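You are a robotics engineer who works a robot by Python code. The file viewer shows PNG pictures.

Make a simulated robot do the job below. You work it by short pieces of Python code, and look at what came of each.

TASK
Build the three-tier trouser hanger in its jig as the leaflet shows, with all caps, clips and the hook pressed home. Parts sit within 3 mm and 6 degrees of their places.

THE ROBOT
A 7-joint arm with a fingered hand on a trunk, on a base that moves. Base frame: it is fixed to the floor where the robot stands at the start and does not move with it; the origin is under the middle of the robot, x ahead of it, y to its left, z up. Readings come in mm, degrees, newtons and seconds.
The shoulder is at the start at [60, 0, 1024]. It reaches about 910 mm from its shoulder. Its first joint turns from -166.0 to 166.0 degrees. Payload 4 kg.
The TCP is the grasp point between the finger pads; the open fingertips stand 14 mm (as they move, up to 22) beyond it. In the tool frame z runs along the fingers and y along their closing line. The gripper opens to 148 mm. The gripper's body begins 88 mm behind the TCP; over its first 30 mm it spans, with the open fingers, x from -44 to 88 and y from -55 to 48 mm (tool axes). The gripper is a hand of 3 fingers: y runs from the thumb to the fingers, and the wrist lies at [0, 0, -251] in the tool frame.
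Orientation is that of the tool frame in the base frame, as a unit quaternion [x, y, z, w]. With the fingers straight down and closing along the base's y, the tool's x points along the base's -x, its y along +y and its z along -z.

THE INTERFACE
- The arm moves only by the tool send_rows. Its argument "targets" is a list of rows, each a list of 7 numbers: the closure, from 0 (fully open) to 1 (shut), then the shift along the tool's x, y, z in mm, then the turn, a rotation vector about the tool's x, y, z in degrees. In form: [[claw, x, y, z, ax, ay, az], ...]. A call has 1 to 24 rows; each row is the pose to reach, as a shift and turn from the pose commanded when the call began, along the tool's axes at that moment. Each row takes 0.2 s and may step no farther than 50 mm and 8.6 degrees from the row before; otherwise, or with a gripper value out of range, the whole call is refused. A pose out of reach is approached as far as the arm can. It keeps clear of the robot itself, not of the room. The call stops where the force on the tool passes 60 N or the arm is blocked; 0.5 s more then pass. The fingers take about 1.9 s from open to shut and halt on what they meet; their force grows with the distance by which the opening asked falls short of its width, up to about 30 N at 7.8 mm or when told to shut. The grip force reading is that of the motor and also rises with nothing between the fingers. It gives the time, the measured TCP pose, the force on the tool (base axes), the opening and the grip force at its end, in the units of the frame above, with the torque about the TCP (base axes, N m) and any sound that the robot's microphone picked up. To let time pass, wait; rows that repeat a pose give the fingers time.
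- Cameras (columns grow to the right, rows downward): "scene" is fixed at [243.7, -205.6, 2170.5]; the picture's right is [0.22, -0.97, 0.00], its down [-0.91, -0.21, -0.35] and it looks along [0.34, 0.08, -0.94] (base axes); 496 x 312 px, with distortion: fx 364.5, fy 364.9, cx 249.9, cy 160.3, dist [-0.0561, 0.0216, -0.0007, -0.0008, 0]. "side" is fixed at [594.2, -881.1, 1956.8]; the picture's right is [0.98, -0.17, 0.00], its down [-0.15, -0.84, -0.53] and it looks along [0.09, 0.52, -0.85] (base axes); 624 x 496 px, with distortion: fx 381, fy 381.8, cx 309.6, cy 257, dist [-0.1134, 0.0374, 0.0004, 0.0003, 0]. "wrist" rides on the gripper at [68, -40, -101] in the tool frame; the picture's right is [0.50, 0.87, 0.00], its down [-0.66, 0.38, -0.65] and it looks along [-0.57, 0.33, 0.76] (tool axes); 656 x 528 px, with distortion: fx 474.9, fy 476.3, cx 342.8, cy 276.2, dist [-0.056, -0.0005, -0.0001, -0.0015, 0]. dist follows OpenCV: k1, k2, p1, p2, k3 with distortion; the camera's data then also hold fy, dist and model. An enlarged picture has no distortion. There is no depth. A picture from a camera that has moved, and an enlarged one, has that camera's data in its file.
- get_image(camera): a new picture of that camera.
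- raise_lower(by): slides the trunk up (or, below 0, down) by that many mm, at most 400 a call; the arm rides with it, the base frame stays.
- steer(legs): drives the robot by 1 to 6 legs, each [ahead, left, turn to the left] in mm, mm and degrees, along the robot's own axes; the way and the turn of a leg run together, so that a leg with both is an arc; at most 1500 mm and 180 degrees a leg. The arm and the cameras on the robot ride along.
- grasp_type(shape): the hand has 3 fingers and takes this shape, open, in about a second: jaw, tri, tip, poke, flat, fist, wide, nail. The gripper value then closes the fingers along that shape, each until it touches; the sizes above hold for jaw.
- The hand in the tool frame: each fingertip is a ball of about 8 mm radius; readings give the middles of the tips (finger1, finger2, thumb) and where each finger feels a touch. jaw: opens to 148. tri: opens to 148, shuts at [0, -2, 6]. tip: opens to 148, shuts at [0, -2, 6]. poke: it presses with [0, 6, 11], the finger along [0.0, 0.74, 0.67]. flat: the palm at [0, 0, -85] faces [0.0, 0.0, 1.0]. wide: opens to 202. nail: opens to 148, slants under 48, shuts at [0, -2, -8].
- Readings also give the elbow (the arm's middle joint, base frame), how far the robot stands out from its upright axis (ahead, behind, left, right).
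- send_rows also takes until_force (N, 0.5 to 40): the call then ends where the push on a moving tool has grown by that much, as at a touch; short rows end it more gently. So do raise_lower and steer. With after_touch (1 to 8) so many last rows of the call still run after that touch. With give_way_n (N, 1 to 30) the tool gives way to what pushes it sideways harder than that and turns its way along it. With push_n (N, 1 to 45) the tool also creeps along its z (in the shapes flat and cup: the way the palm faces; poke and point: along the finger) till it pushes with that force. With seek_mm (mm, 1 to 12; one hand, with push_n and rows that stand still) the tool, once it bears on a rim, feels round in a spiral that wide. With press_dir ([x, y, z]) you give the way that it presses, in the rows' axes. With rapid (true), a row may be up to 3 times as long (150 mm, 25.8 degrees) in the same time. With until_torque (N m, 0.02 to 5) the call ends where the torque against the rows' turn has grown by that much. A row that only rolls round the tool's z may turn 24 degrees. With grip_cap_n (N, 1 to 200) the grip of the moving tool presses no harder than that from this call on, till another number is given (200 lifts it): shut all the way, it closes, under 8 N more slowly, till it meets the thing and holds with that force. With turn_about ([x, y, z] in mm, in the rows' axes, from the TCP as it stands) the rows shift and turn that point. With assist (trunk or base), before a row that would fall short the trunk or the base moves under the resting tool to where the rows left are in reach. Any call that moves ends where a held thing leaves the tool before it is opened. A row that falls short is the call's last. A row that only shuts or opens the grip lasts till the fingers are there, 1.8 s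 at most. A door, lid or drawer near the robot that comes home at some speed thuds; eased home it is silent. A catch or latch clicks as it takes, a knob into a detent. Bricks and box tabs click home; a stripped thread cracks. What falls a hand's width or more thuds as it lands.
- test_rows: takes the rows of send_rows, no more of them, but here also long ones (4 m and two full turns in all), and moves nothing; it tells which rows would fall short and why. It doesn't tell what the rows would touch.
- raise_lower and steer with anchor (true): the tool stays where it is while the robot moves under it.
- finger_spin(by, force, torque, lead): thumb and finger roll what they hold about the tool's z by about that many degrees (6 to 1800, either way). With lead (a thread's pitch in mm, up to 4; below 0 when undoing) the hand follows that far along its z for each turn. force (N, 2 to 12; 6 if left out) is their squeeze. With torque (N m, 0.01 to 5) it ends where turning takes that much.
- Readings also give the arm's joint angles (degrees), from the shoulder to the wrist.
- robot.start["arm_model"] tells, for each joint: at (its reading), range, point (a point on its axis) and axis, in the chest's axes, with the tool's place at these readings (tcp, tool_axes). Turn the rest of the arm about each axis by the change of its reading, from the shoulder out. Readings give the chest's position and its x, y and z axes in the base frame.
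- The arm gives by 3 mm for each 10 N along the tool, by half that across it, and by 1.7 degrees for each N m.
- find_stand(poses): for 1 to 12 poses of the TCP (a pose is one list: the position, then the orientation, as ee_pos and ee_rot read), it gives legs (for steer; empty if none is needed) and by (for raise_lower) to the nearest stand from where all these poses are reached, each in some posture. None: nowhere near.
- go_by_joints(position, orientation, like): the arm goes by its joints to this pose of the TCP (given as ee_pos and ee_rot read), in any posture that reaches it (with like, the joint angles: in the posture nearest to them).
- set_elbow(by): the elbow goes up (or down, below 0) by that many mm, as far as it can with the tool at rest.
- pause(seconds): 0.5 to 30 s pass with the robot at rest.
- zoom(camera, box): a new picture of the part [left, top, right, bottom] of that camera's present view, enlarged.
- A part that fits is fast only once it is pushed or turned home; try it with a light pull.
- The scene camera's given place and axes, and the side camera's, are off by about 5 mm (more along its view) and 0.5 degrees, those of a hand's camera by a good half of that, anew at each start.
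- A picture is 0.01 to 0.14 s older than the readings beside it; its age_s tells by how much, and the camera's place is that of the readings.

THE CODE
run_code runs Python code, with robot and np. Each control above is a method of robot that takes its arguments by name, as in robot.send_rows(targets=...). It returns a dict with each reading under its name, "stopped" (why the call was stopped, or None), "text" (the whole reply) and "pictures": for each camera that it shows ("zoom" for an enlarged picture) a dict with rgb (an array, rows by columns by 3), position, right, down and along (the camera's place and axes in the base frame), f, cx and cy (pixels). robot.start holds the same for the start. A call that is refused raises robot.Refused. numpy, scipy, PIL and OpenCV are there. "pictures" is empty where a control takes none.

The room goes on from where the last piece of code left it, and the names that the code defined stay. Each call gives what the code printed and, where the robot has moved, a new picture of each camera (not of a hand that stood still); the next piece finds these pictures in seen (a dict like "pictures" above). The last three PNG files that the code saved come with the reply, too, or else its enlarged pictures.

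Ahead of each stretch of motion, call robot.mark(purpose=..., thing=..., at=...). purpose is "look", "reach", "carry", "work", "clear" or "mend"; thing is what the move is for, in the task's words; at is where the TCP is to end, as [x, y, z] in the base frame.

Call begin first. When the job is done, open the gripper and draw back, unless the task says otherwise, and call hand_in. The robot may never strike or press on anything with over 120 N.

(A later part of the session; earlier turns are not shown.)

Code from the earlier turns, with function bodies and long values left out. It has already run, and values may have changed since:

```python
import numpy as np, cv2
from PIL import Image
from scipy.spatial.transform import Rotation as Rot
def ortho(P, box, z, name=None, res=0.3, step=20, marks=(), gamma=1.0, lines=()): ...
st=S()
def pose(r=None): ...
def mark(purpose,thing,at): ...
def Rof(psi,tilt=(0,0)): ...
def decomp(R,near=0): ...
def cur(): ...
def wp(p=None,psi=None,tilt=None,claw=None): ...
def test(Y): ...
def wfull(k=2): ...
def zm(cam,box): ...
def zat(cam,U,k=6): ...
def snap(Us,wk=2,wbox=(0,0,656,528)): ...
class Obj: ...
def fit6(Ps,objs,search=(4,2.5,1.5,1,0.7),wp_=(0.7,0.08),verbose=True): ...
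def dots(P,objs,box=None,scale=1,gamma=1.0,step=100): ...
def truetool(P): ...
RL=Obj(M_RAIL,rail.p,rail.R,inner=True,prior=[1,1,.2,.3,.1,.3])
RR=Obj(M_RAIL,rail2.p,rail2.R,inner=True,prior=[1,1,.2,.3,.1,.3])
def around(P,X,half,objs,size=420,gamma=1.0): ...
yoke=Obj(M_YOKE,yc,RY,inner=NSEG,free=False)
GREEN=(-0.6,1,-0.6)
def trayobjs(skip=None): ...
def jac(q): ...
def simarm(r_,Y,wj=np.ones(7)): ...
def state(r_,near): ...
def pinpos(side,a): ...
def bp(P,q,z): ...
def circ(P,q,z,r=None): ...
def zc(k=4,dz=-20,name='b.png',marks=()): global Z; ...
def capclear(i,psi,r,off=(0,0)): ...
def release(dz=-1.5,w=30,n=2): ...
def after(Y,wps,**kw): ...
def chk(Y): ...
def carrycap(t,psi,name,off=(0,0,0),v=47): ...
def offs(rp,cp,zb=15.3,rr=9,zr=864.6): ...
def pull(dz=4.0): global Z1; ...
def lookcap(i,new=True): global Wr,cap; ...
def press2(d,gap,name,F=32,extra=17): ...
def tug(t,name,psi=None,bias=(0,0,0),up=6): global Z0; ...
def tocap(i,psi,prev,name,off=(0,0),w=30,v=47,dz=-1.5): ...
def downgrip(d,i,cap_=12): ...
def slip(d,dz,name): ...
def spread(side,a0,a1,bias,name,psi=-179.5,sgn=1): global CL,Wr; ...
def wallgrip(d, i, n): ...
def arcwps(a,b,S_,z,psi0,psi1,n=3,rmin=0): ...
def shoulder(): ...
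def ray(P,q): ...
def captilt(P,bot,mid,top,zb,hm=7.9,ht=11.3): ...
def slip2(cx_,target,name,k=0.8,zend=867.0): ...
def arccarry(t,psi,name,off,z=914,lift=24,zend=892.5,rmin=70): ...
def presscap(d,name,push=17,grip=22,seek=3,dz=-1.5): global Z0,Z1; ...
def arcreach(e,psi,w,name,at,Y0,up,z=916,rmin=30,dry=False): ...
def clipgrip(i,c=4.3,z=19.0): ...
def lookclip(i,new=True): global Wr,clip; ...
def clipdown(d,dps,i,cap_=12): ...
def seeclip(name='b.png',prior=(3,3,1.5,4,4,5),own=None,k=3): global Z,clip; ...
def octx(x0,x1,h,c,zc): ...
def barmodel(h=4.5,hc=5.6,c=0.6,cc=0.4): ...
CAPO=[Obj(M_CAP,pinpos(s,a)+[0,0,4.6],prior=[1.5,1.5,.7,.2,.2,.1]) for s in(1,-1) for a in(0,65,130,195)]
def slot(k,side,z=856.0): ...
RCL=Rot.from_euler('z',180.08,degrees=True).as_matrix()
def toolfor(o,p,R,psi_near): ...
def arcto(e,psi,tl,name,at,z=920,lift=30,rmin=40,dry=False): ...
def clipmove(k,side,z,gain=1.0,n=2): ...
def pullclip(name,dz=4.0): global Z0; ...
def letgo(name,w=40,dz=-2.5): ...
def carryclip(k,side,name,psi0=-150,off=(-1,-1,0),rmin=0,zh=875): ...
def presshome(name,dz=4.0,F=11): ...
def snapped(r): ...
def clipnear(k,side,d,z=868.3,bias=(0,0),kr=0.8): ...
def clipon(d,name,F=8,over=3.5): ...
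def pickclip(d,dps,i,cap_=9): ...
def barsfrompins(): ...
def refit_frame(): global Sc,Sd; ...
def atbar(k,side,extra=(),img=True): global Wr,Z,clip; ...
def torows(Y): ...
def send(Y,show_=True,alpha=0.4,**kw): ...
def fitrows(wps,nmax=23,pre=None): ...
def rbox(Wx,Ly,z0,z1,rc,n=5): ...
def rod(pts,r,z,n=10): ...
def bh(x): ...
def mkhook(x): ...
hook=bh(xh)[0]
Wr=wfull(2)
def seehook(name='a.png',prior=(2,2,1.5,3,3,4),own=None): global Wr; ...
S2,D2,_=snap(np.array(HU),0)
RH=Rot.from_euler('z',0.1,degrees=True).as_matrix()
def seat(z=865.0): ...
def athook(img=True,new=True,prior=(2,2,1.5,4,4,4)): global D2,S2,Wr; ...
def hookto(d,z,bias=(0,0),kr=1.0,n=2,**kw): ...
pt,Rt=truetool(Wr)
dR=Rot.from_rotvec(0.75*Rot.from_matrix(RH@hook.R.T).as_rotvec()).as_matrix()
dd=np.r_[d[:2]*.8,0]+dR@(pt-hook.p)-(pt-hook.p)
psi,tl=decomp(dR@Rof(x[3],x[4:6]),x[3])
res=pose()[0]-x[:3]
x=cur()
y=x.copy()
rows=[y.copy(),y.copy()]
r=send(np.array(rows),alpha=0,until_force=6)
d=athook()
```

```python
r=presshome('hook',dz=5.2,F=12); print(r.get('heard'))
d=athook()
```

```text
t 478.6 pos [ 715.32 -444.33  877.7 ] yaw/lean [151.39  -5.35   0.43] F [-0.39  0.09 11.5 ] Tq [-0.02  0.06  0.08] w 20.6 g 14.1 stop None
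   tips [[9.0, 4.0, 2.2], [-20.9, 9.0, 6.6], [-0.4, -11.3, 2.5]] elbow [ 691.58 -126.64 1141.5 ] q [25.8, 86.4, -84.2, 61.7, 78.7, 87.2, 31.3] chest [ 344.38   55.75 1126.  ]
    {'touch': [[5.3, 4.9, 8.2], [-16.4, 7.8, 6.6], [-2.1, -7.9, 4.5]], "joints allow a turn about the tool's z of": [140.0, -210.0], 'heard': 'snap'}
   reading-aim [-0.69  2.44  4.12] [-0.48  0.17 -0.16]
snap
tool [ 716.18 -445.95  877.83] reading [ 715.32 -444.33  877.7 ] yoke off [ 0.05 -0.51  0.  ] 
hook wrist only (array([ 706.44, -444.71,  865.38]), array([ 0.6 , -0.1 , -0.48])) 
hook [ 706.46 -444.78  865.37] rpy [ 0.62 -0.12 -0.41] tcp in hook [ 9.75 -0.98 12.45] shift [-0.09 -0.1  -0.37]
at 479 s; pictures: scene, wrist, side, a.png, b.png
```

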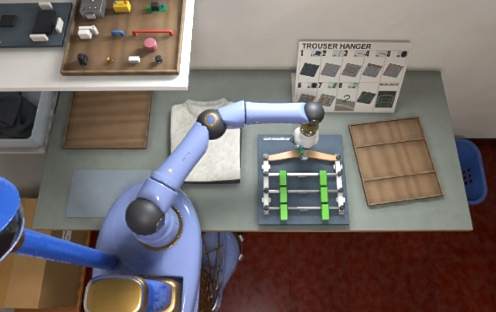

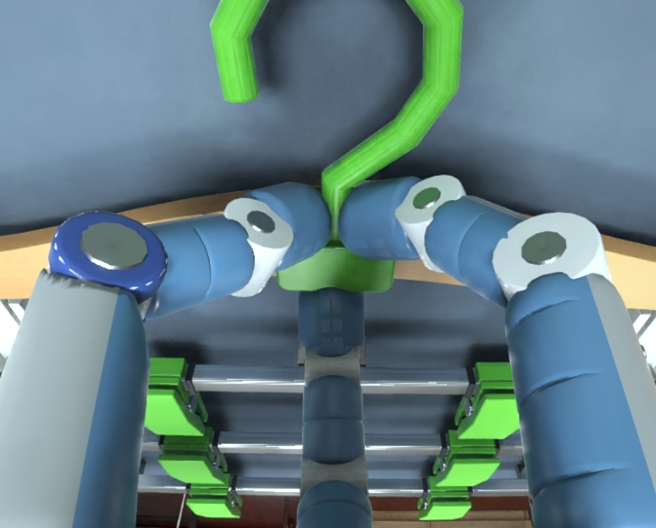

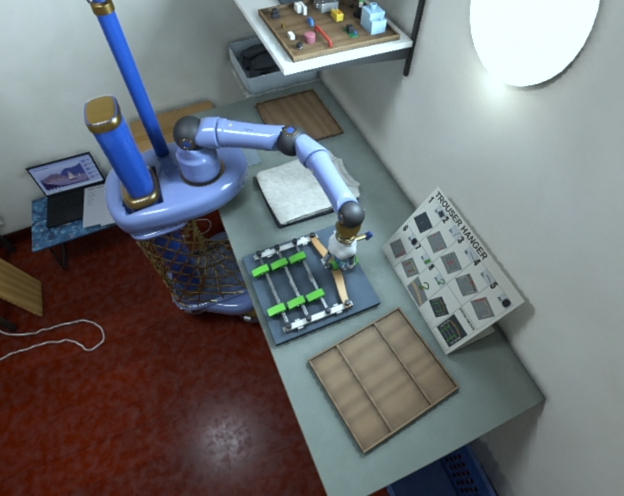

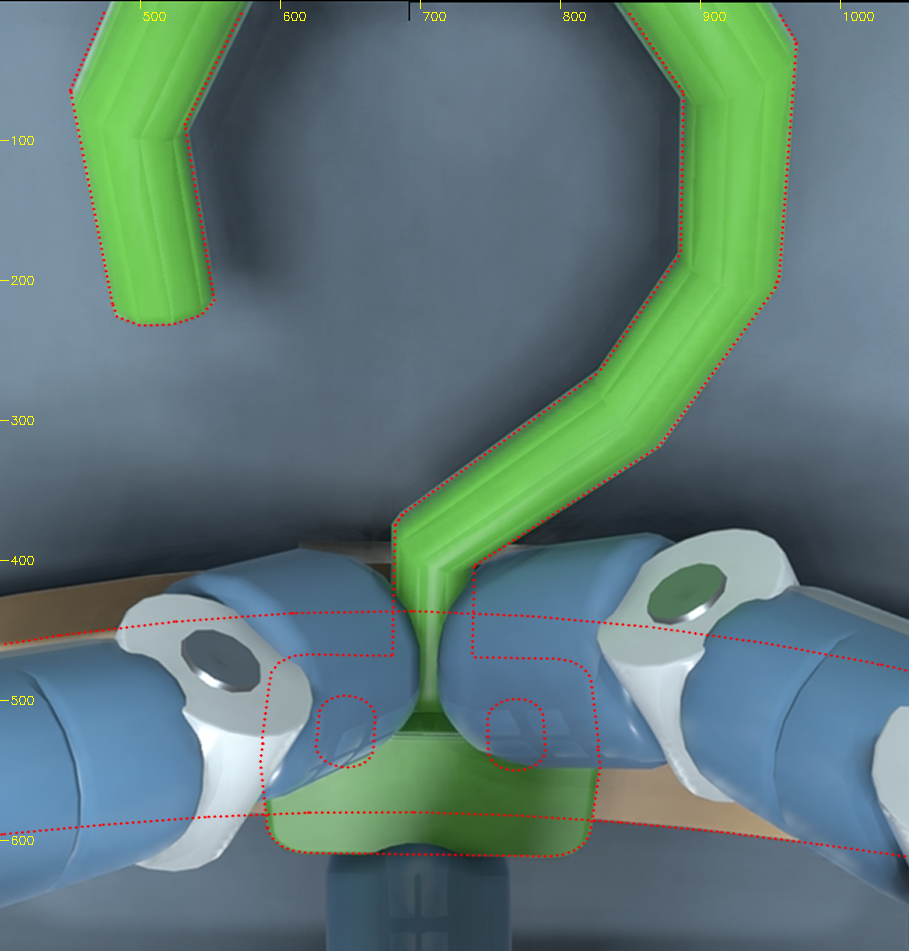

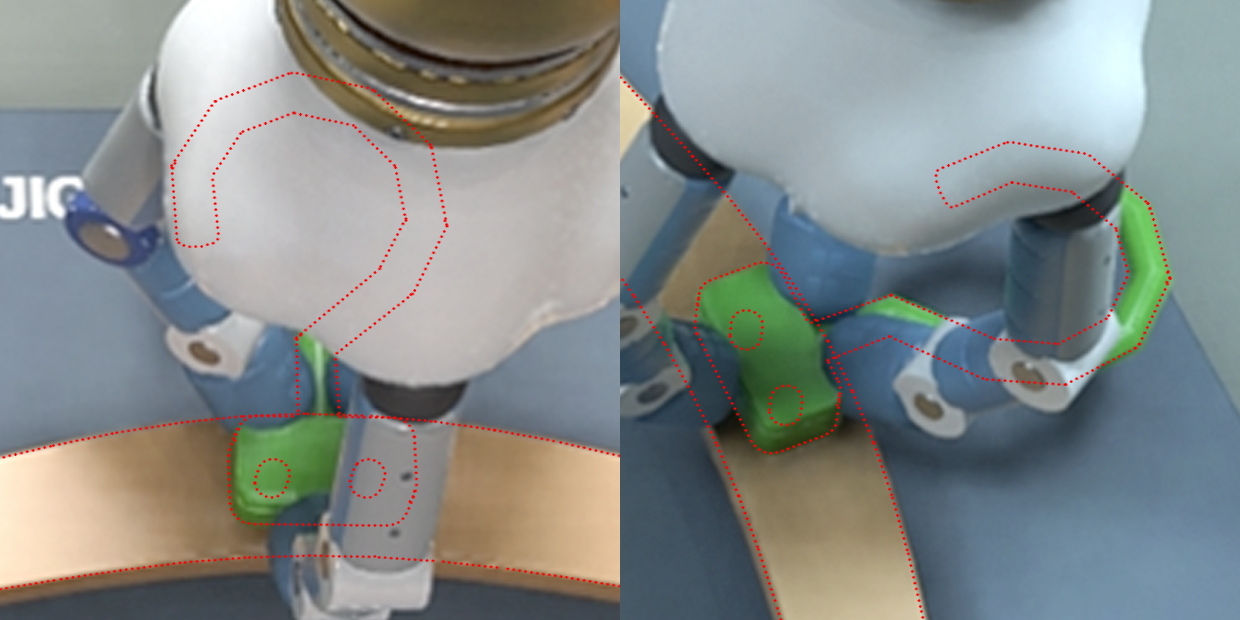

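```python
pullclip('hook',7.2); print(st.r.get('heard')); d=athook(img=False)
Image.fromarray(np.hstack([around(P,hook.p+hook.R@[15,0,0],45,[hook,yoke],size=620,gamma=.8) for P in(S2,D2)])).save('a.png')
```

```text
t 479.6 pos [ 715.16 -445.01  879.3 ] yaw/lean [151.39  -5.38   0.68] F [-0.53  0.84 -1.7 ] Tq [-0.   -0.06  0.01] w 19.6 g 10.4 stop None
   tips [[8.7, 4.2, 3.1], [-20.9, 9.7, 5.4], [-0.5, -11.0, 3.9]] elbow [ 689.89 -125.95 1145.2 ] q [25.8, 86.0, -84.0, 61.9, 78.4, 87.5, 31.2] chest [ 344.83   55.45 1125.3 ]
    {'touch': [[5.0, 6.2, 7.7], [-15.4, 7.9, 6.0], [-4.0, -7.6, 4.8]], "joints allow a turn about the tool's z of": [140.0, -210.0]}
   reading-aim [-0.85  1.76 -1.48] [-0.22  0.2  -0.17]
None
tool [ 716.71 -445.94  879.7 ] reading [ 715.16 -445.01  879.3 ] yoke off [ 0.05 -0.3   0.  ] 
hook wrist only (array([ 706.95, -445.12,  866.09]), array([ 0.45, -0.08, -0.52])) 
hook [ 706.89 -445.14  865.99] rpy [ 0.46 -0.1  -0.49] tcp in hook [ 9.85 -0.62 13.7 ] shift [-0.51  0.48 -0.99]
at 480 s; pictures: scene, wrist, side, b.png, a.png
```

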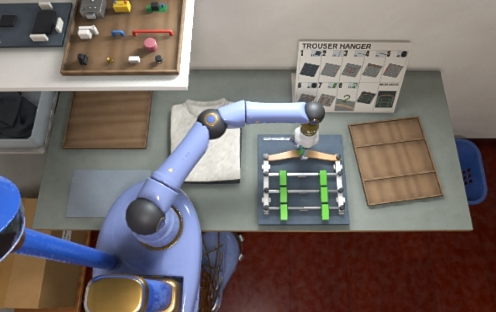

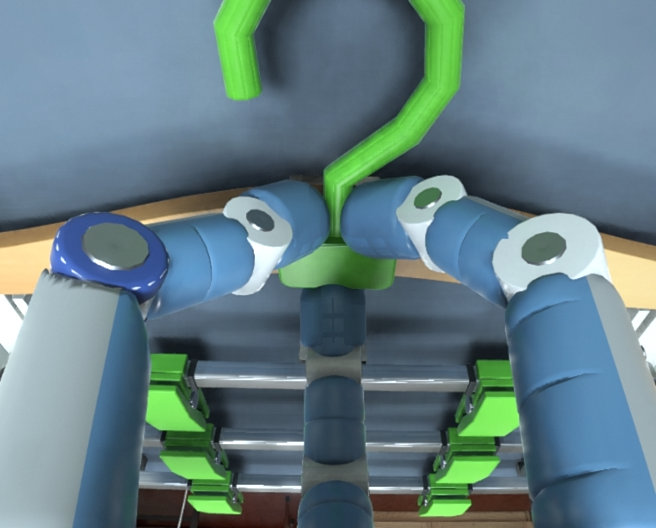

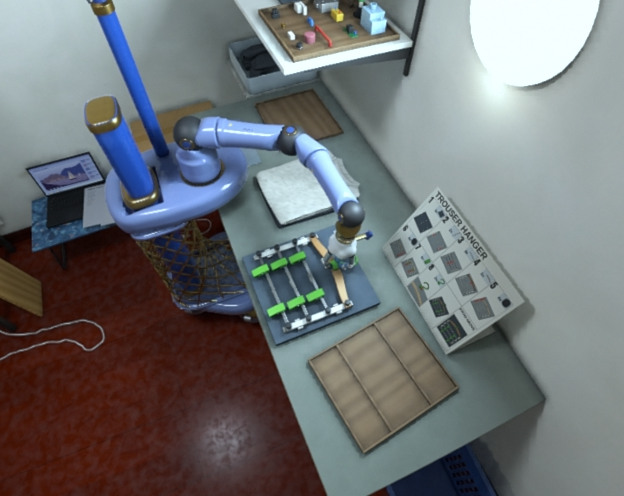

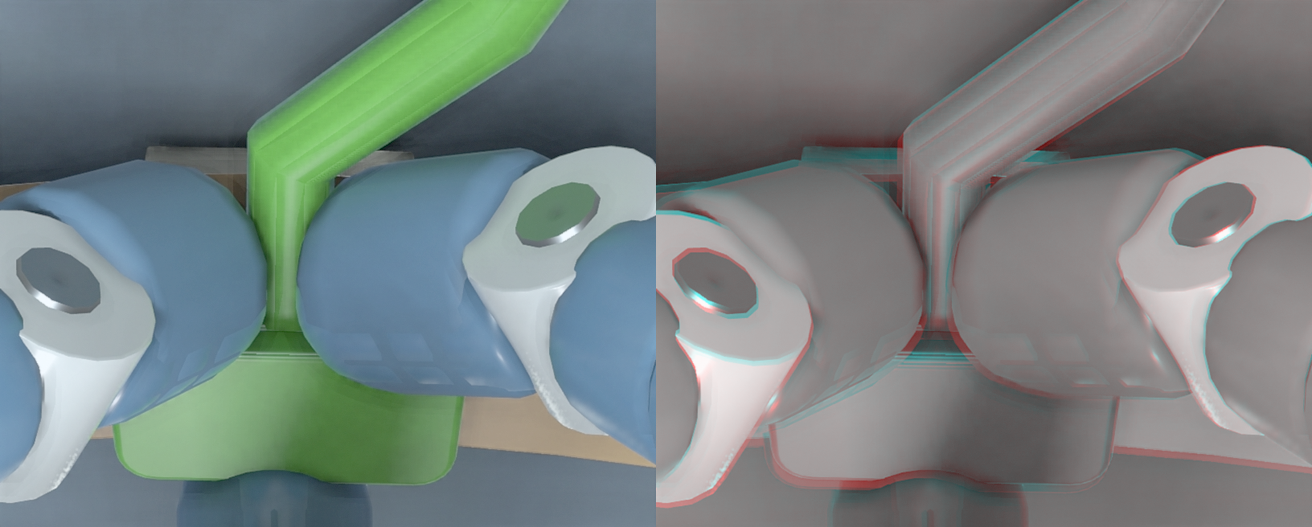

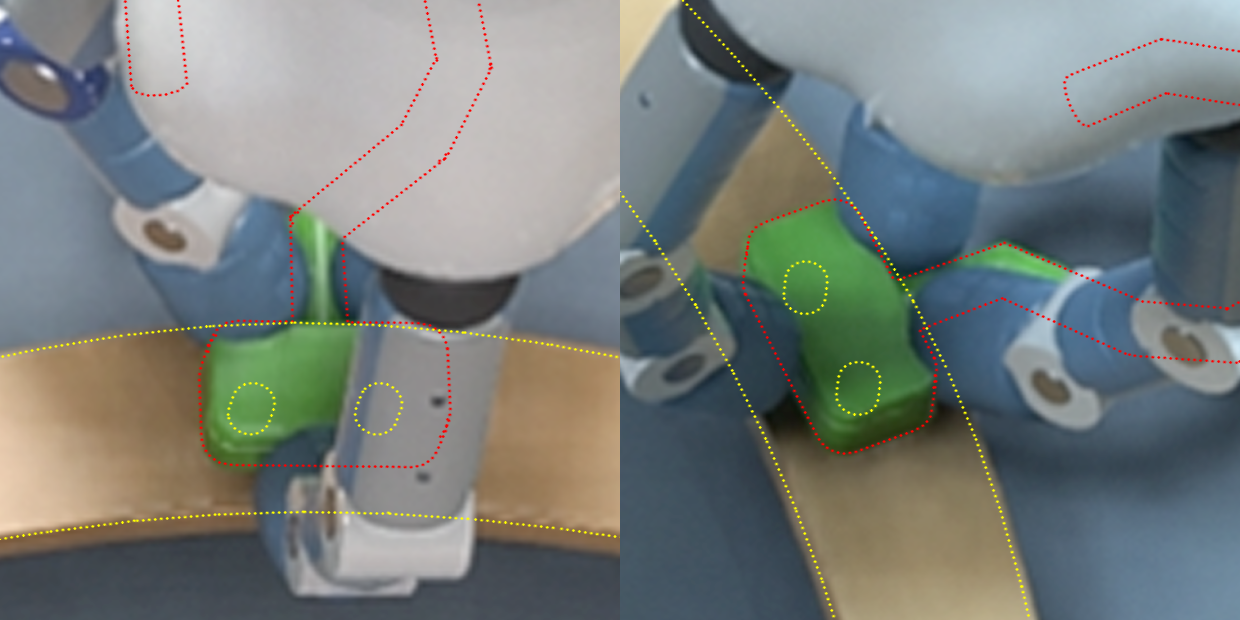

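```python
p,R=pose(); x=cur(); st.cmd=(np.r_[x[:2],p[2]+0.3],Rof(x[3],x[4:6]))
Y0=letgo('hook',w=46,dz=0)
x=Y0[-1]; e=np.array([690,-215,985.])
Y,kw=fitrows([wp([x[0],x[1],925]),wp([710,-400,965],None,[0,0]),wp(e,None,[0,0],0.0)],14,Y0); Y=np.vstack([Y0,Y]); chk(Y); print(kw); test(Y); print(np.round(Y,1))
```

```text
heard None
rows 14 end q [-16.61  73.42 -98.17 116.89  71.58  89.57  16.51] j7 range 16.343200280797372 31.413199604801004 min clear 50.09101685108101 min swivel 79.62949166126147
{}
every row is in reach
fingertips at the last pose, as now bent (base frame): [[740.0, -78.0, 979.0], [688.0, -64.0, 979.0], [728.0, -26.0, 979.0]]
[[ 716.  -446.8  893.6 -208.5    0.9    5.2    0.7]
 [ 716.  -446.8  917.4 -208.5    0.9    5.2    0.7]
 [ 715.  -439.1  940.6 -208.5    0.7    3.9    0.7]
 [ 712.1 -417.2  957.7 -208.5    0.2    1.1    0.7]
 [ 708.6 -388.   967.8 -208.5    0.     0.     0.7]
 [ 704.7 -354.6  974.3 -208.5    0.     0.     0.6]
 [ 701.3 -324.5  978.6 -208.5    0.     0.     0.5]
 [ 698.7 -301.   981.2 -208.5    0.     0.     0.4]
 [ 696.6 -281.1  982.8 -208.5    0.     0.     0.4]
 [ 694.9 -263.9  983.8 -208.5    0.     0.     0.3]
 [ 693.4 -249.2  984.4 -208.5    0.     0.     0.2]
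 [ 692.1 -236.5  984.8 -208.5    0.     0.     0.1]
 [ 691.  -225.3  985.  -208.5    0.     0.     0.1]
 [ 690.  -215.   985.  -208.5    0.     0.     0. ]]
at 481 s; pictures: scene, wrist, side
```

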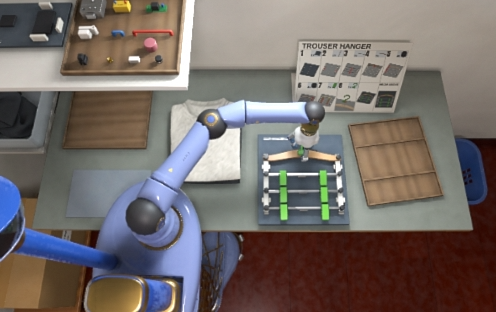

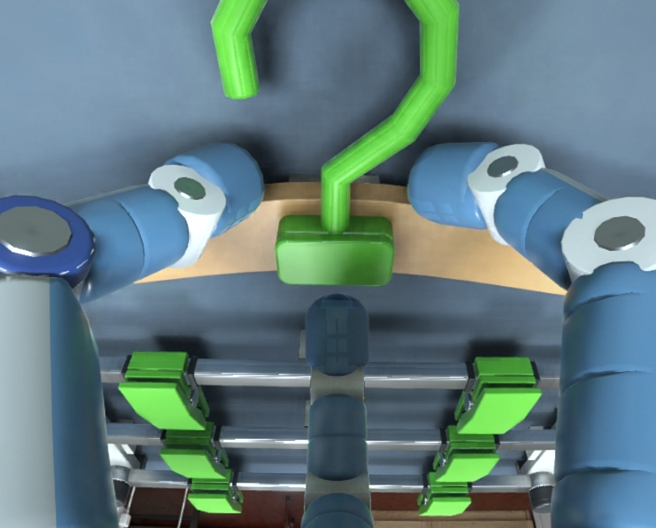

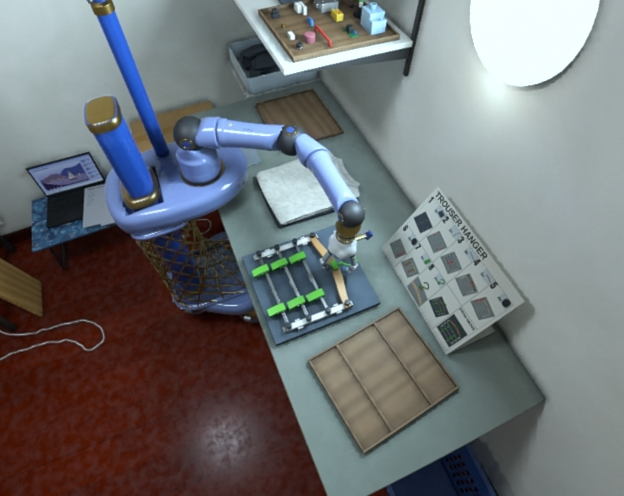

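```python
Wf=wfull(2)
x=Y0[-1]; e=np.array([650,-200,950.])
Y,kw=fitrows([wp([x[0],x[1],922]),wp([705,-400,946],None,[0,0]),wp(e,None,[0,0],0.0)],13,Y0); Y=np.vstack([Y0,Y]); chk(Y); print(kw)
cl=min(s[2] for s in simarm(st.r,Y))
if cl>55:
    mark('clear','hook',e); r=send(Y,**kw); print(r.get('heard'))
refit_frame()
SF,DF,_=snap(np.array([[440,-640,830],[440,-250,830],[800,-640,880],[800,-250,880]]),0)
box=[450,810,-630,-260]
Image.fromarray(ortho(SF,box,868,res=.35,step=50)).save('a.png'); Image.fromarray(ortho(DF,box,868,res=.35,step=50)).save('b.png')
```

```text
rows 14 end q [-17.87  74.87 -95.63 126.7   74.54  85.4    8.97] j7 range 8.969604135499948 31.41074424422875 min clear 64.68186344875268 min swivel 79.0345169709326
{}
t 484.5 pos [ 647.84 -198.38  952.1 ] yaw/lean [151.32   0.03  -0.25] F [-0.27 -0.76 -0.3 ] Tq [0.03 0.01 0.  ] w 122.1 g 0.0 stop None
   tips [[63.7, 36.6, 5.8], [-62.7, 36.8, 6.3], [-0.1, -72.2, 5.9]] elbow [ 721.79  120.67 1224.6 ] q [-18.6, 72.9, -95.5, 127.0, 73.1, 83.8, 9.6] chest [ 345.08   54.77 1122.7 ]
    {"joints allow a turn about the tool's z of": [160.0, -240.0]}
   reading-aim [-2.16  1.62  2.1 ] [-0.25 -0.03 -0.17]
None
rails [ 589.28 -306.26  856.24] [ 590.05 -581.95  855.95]
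at 485 s; pictures: scene, wrist, side, a.png, b.png
```

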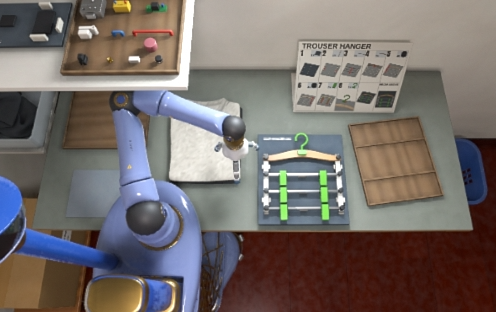

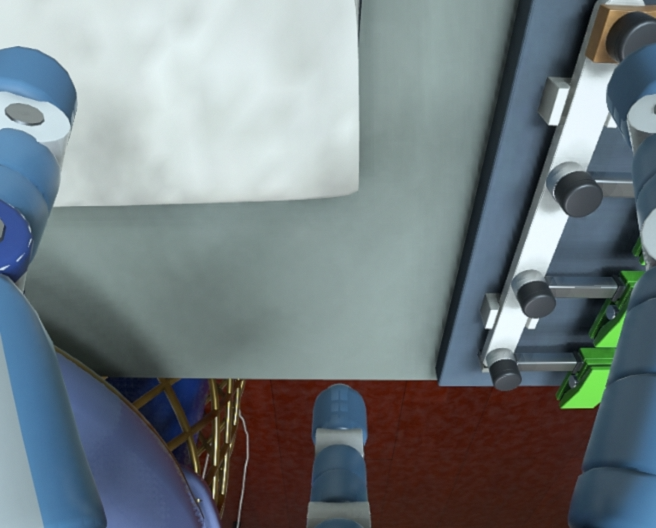

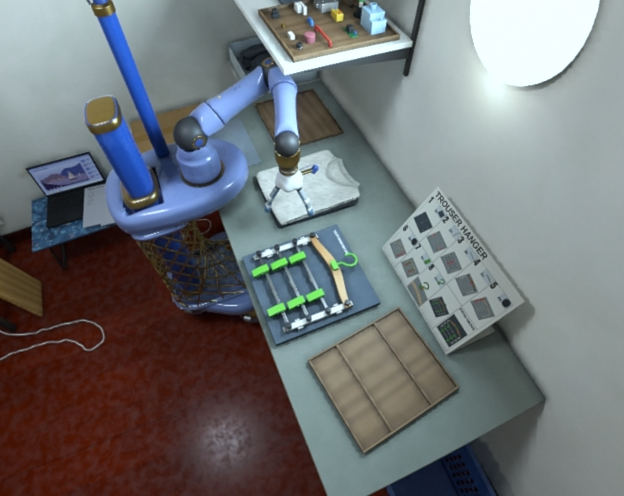

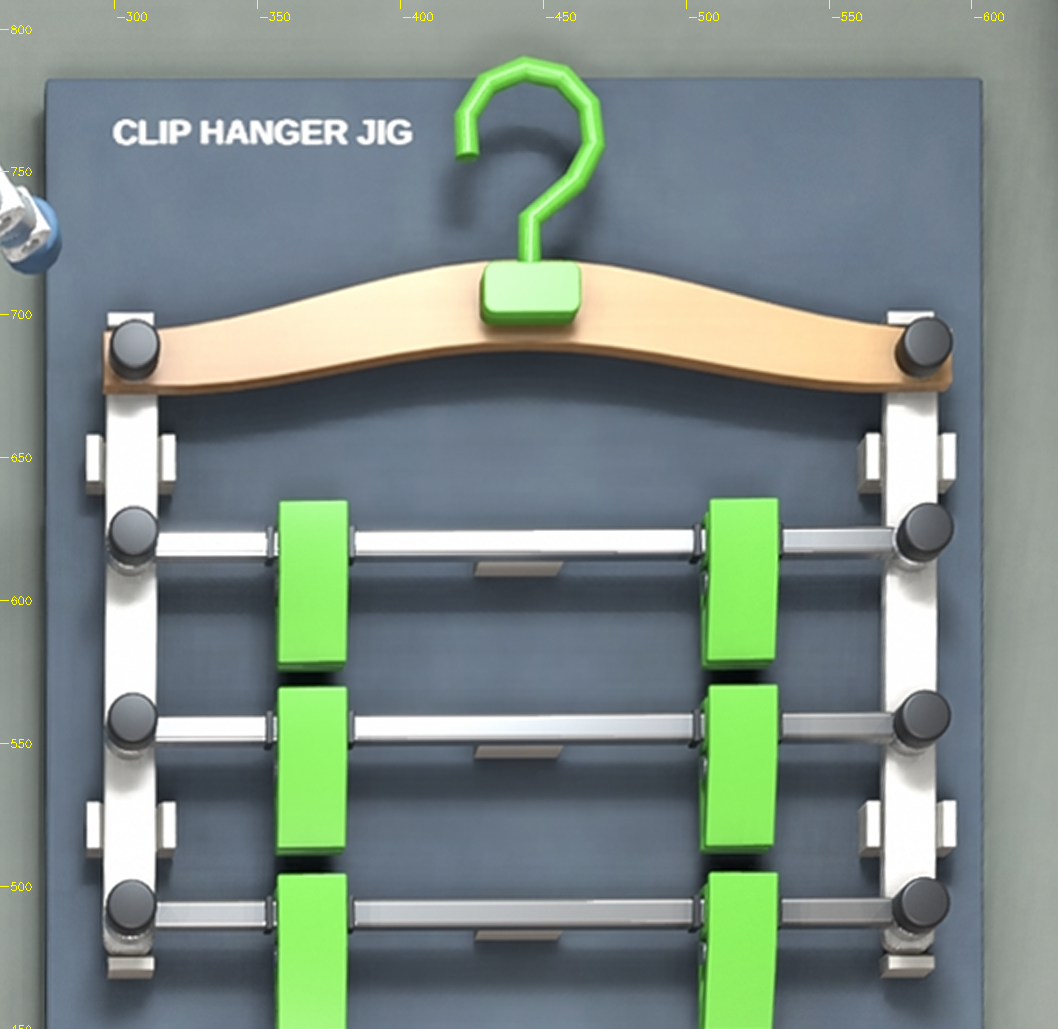

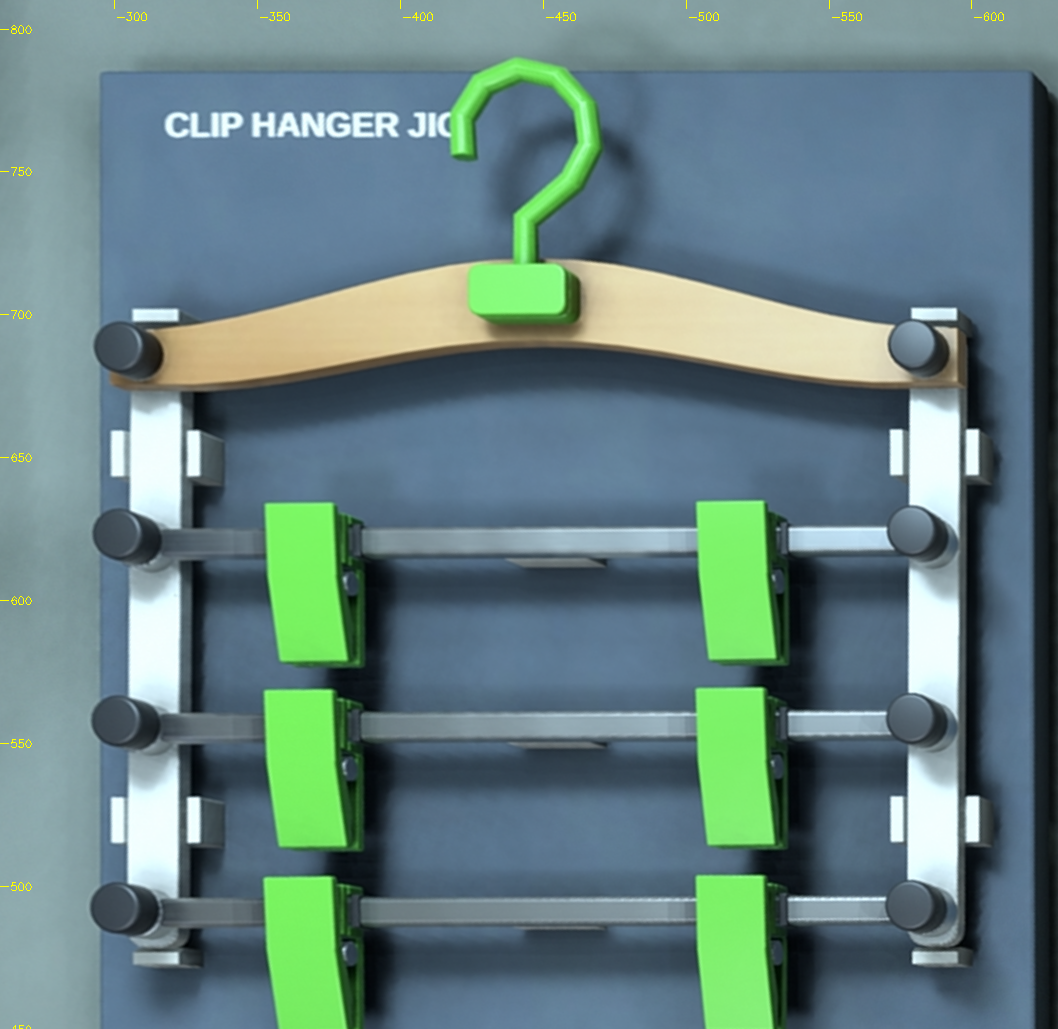

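```python
def chkobj(o,name,R0=None,prior=(2,2,2,3,3,3)):
    q=Obj(o.m,o.p.copy(),o.R.copy(),prior=list(prior),col=o.col,keep=o.keep); q.inner=o.inner
    fit6([SF,DF],[q],search=(2,1.5,1,.7,.5),verbose=False)
    print(name,np.round(q.p,1),'off',np.round(q.p-o.p,1),'turn',np.round(Rot.from_matrix(q.R@o.R.T).as_rotvec(degrees=True),1)); return q
Q=[]
for k in range(3):
    for s in(1,-1): Q.append(chkobj(Obj(clip.m,slot(k,s,856.7),RCL.copy(),col=GREEN),f'clip {k} {s}'))
Q.append(chkobj(Obj(hook.m,seat(865),RH.copy(),col=GREEN),'hook')); Q.append(chkobj(yoke,'yoke',prior=(2,2,2,1,1,1)))
for i,o in enumerate(CAPO): Q.append(chkobj(o,f'cap {i}',prior=(2,2,2,.1,.1,.1)))
for o,n in((RL,'RL'),(RR,'RR')): Q.append(chkobj(o,n,prior=(2,2,2,1,1,1)))
Image.fromarray(dots(DF,Q,None,1.2)).save('a.png')
L=zm('scene',[340,76,412,116]); L2=zm('scene',[290,36,412,116])
Image.fromarray(cv2.resize(L.rgb,None,fx=2.4,fy=2.4,interpolation=cv2.INTER_CUBIC)).save('b.png')
Image.fromarray(cv2.resize(L2.rgb,None,fx=2.4,fy=2.4,interpolation=cv2.INTER_CUBIC)).save('c.png')
```

```text
clip 0 1 [ 491.8 -369.   857.1] off [-0.1 -0.2  0.4] turn [-0.5  0.4  0.4]
clip 0 -1 [ 492.3 -518.5  856.4] off [-0.  -0.  -0.3] turn [ 0.1  0.9 -0.3]
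clip 1 1 [ 557.4 -369.3  857.5] off [ 0.4 -0.2  0.8] turn [-1.2 -0.3 -0.1]
clip 1 -1 [ 558.  -518.8  856.8] off [ 0.6 -0.   0.1] turn [-0.3 -0.3  0. ]
clip 2 1 [ 622.  -369.7  857.4] off [-0.  -0.3  0.7] turn [-1.6 -0.2 -0.2]
clip 2 -1 [ 622.7 -519.   856.7] off [0.4 0.1 0. ] turn [-0.3 -0.2  0.5]
hook [ 706.5 -445.   865.5] off [ 0.2 -0.6  0.5] turn [-0.1 -0.  -0.2]
yoke [ 686.4 -445.   864.8] off [ 0.3 -0.6 -0.2] turn [0.1 0.2 0.1]
cap 0 [ 491.7 -305.7  877.9] off [-0.1 -0.   0. ] turn [-0. -0.  0.]
cap 1 [ 556.6 -306.1  877.8] off [-0.  -0.   0.2] turn [-0. -0.  0.]
cap 2 [ 621.6 -306.5  877.7] off [-0.  -0.1  0.2] turn [-0.  0.  0.]
cap 3 [ 686.6 -306.8  877.4] off [ 0. -0.  0.] turn [-0.  0. -0.]
cap 4 [ 492.5 -581.5  877.2] off [ 0.   0.  -0.3] turn [-0. -0. -0.]
cap 5 [ 557.7 -581.8  877.3] off [ 0.1 -0.  -0.2] turn [0. 0. 0.]
cap 6 [ 622.6 -582.6  878.3] off [ 0.  -0.1  0.3] turn [ 0. -0.  0.]
cap 7 [ 687.5 -582.5  877.2] off [ 0.1  0.  -0.2] turn [ 0. -0. -0.]
RL [ 589.3 -306.3  856.4] off [ 0.  -0.   0.1] turn [ 0.1 -0.  -0.1]
RR [ 590.  -582.   855.9] off [-0.  -0.  -0.1] turn [-0.2 -0.1 -0. ]
at 485 s; pictures: a.png, b.png, c.png
```

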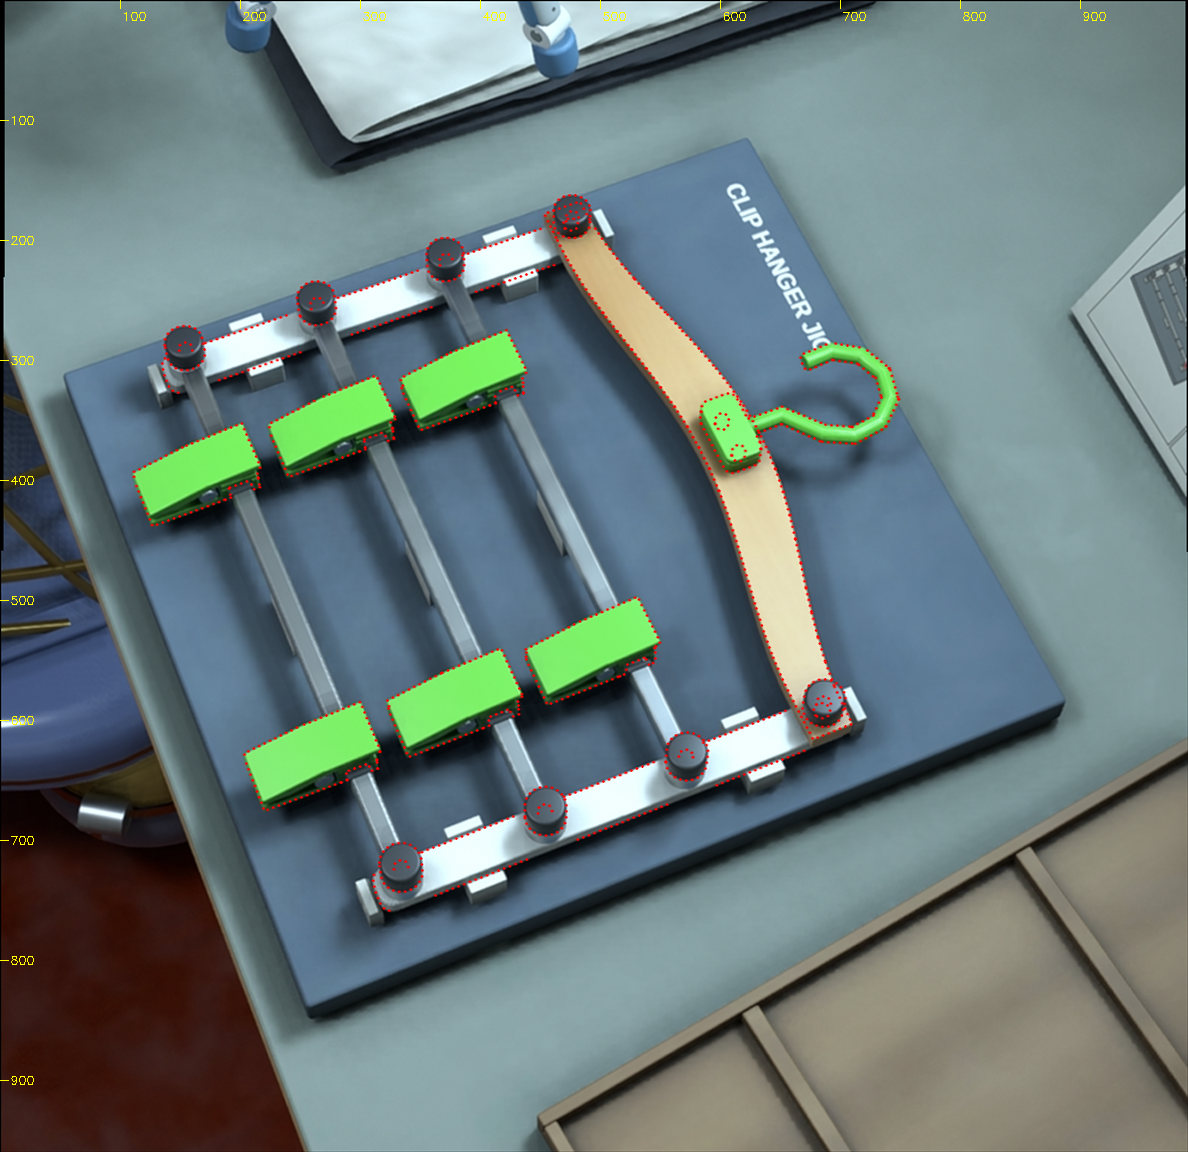

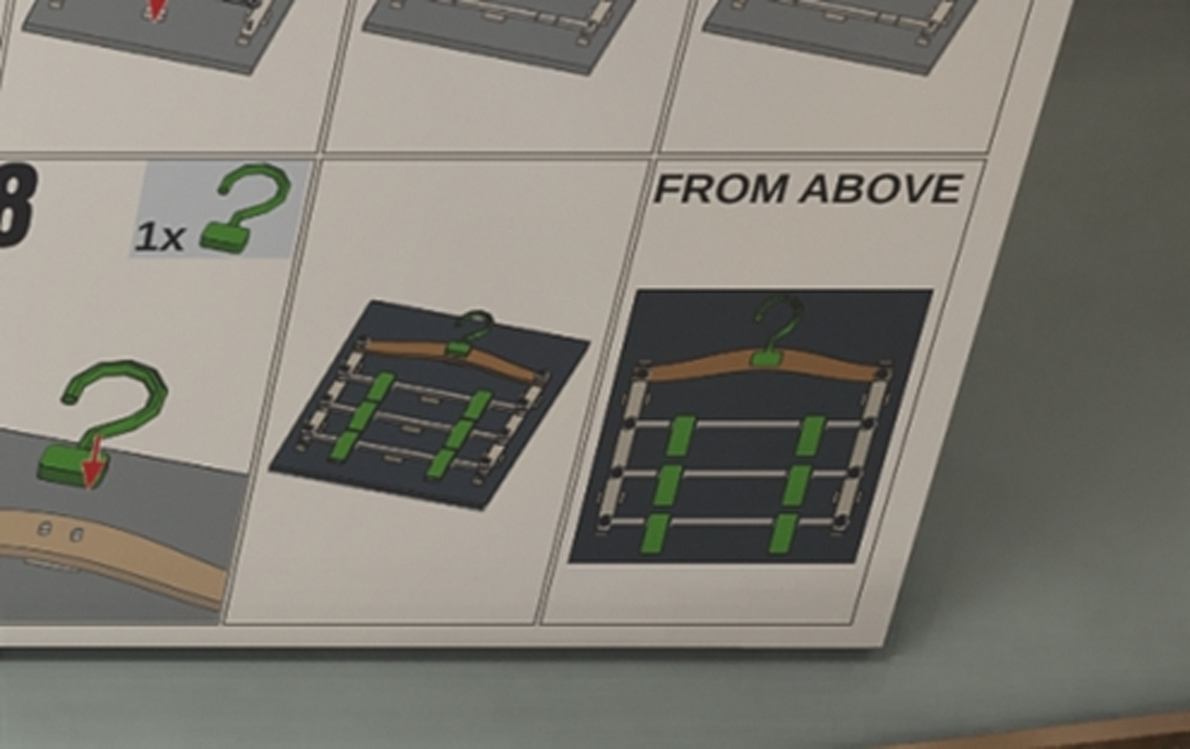

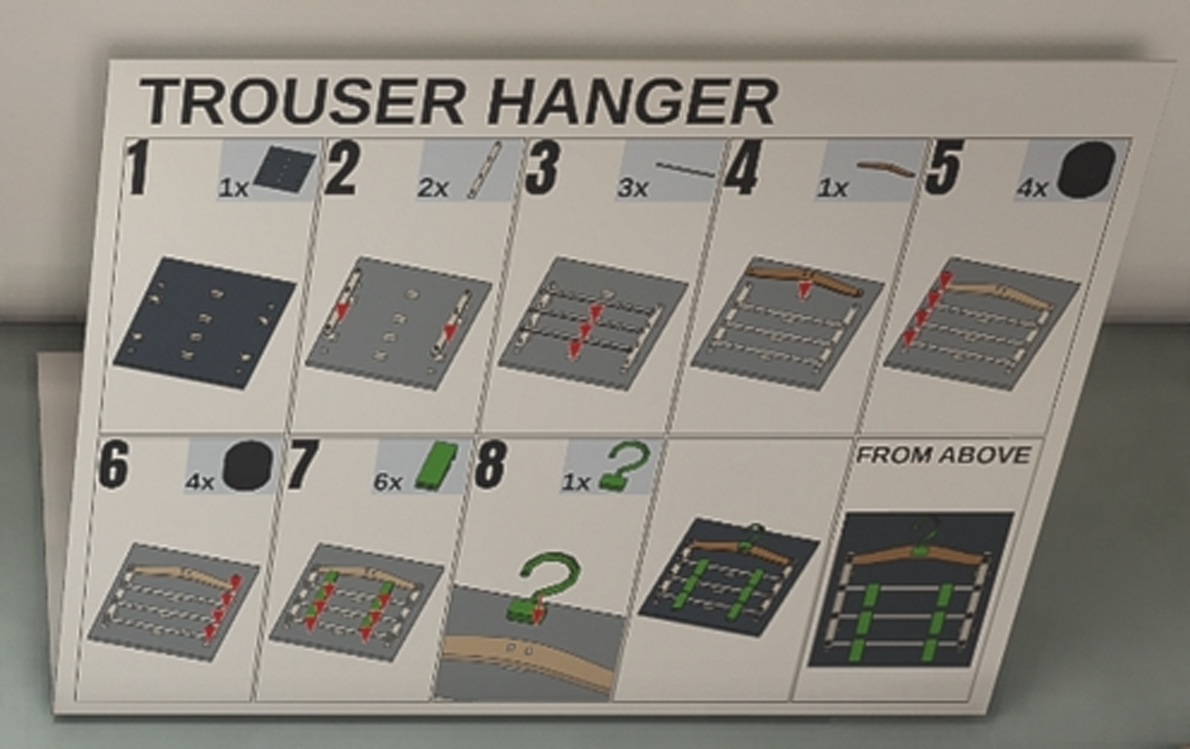

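```python
print([ (k,type(v).__name__) for k,v in vars(st).items()])
print([np.round(o.p,2) for o in CAPO])
def avgz(cam,U,n=6,k=6):
    Ps=[zat(cam,U,k) for _ in range(n)]; P=Ps[0]; P.rgb=np.mean([q.rgb.astype(np.float32) for q in Ps],0).round().astype(np.uint8)
    if hasattr(P,'fl'): del P.fl
    return P
ZS=avgz('side',[590,-582,870]); ZC=avgz('scene',[590,-582,870])
print(ZS.rgb.shape,ZC.rgb.shape,ZS.f,ZC.f)
QC=[]
for i in (4,5,6,7):
    o=CAPO[i]; q=Obj(o.m,np.r_[o.p[:2],877.4],o.R.copy(),prior=[2,2,2,.1,.1,.1],col=o.col,keep=o.keep)
    fit6([ZS,ZC],[q],search=(1.5,1,.7,.5)); QC.append(q)
Image.fromarray(np.vstack([np.hstack([around(P,q.p-[0,0,9],20,ob,size=340,gamma=.6) for q in QC]) for P,ob in((ZS,[]),(ZS,QC),(ZC,[]),(ZC,QC))])).save('a.png')
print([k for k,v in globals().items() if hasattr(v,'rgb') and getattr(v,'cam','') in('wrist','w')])
```

```text
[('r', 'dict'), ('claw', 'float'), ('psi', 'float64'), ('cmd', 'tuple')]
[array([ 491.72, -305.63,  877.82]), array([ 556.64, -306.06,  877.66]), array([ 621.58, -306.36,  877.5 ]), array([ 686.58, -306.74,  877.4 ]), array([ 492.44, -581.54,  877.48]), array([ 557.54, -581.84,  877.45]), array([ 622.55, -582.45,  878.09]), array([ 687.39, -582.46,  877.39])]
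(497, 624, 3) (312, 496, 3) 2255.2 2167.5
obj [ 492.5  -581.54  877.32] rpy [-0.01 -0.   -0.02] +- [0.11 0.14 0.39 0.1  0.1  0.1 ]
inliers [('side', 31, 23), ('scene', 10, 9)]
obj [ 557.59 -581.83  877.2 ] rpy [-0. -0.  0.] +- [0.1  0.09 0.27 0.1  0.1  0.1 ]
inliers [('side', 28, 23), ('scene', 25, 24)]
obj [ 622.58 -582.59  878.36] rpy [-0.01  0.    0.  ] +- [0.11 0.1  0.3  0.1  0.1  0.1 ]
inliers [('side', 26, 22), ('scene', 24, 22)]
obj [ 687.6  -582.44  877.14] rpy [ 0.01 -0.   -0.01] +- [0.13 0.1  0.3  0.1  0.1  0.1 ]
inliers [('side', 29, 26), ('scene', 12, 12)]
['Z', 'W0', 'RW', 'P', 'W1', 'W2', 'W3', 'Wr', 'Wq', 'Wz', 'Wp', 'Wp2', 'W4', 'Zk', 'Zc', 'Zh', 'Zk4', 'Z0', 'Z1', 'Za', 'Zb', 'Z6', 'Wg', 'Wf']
at 485 s; pictures: a.png
```

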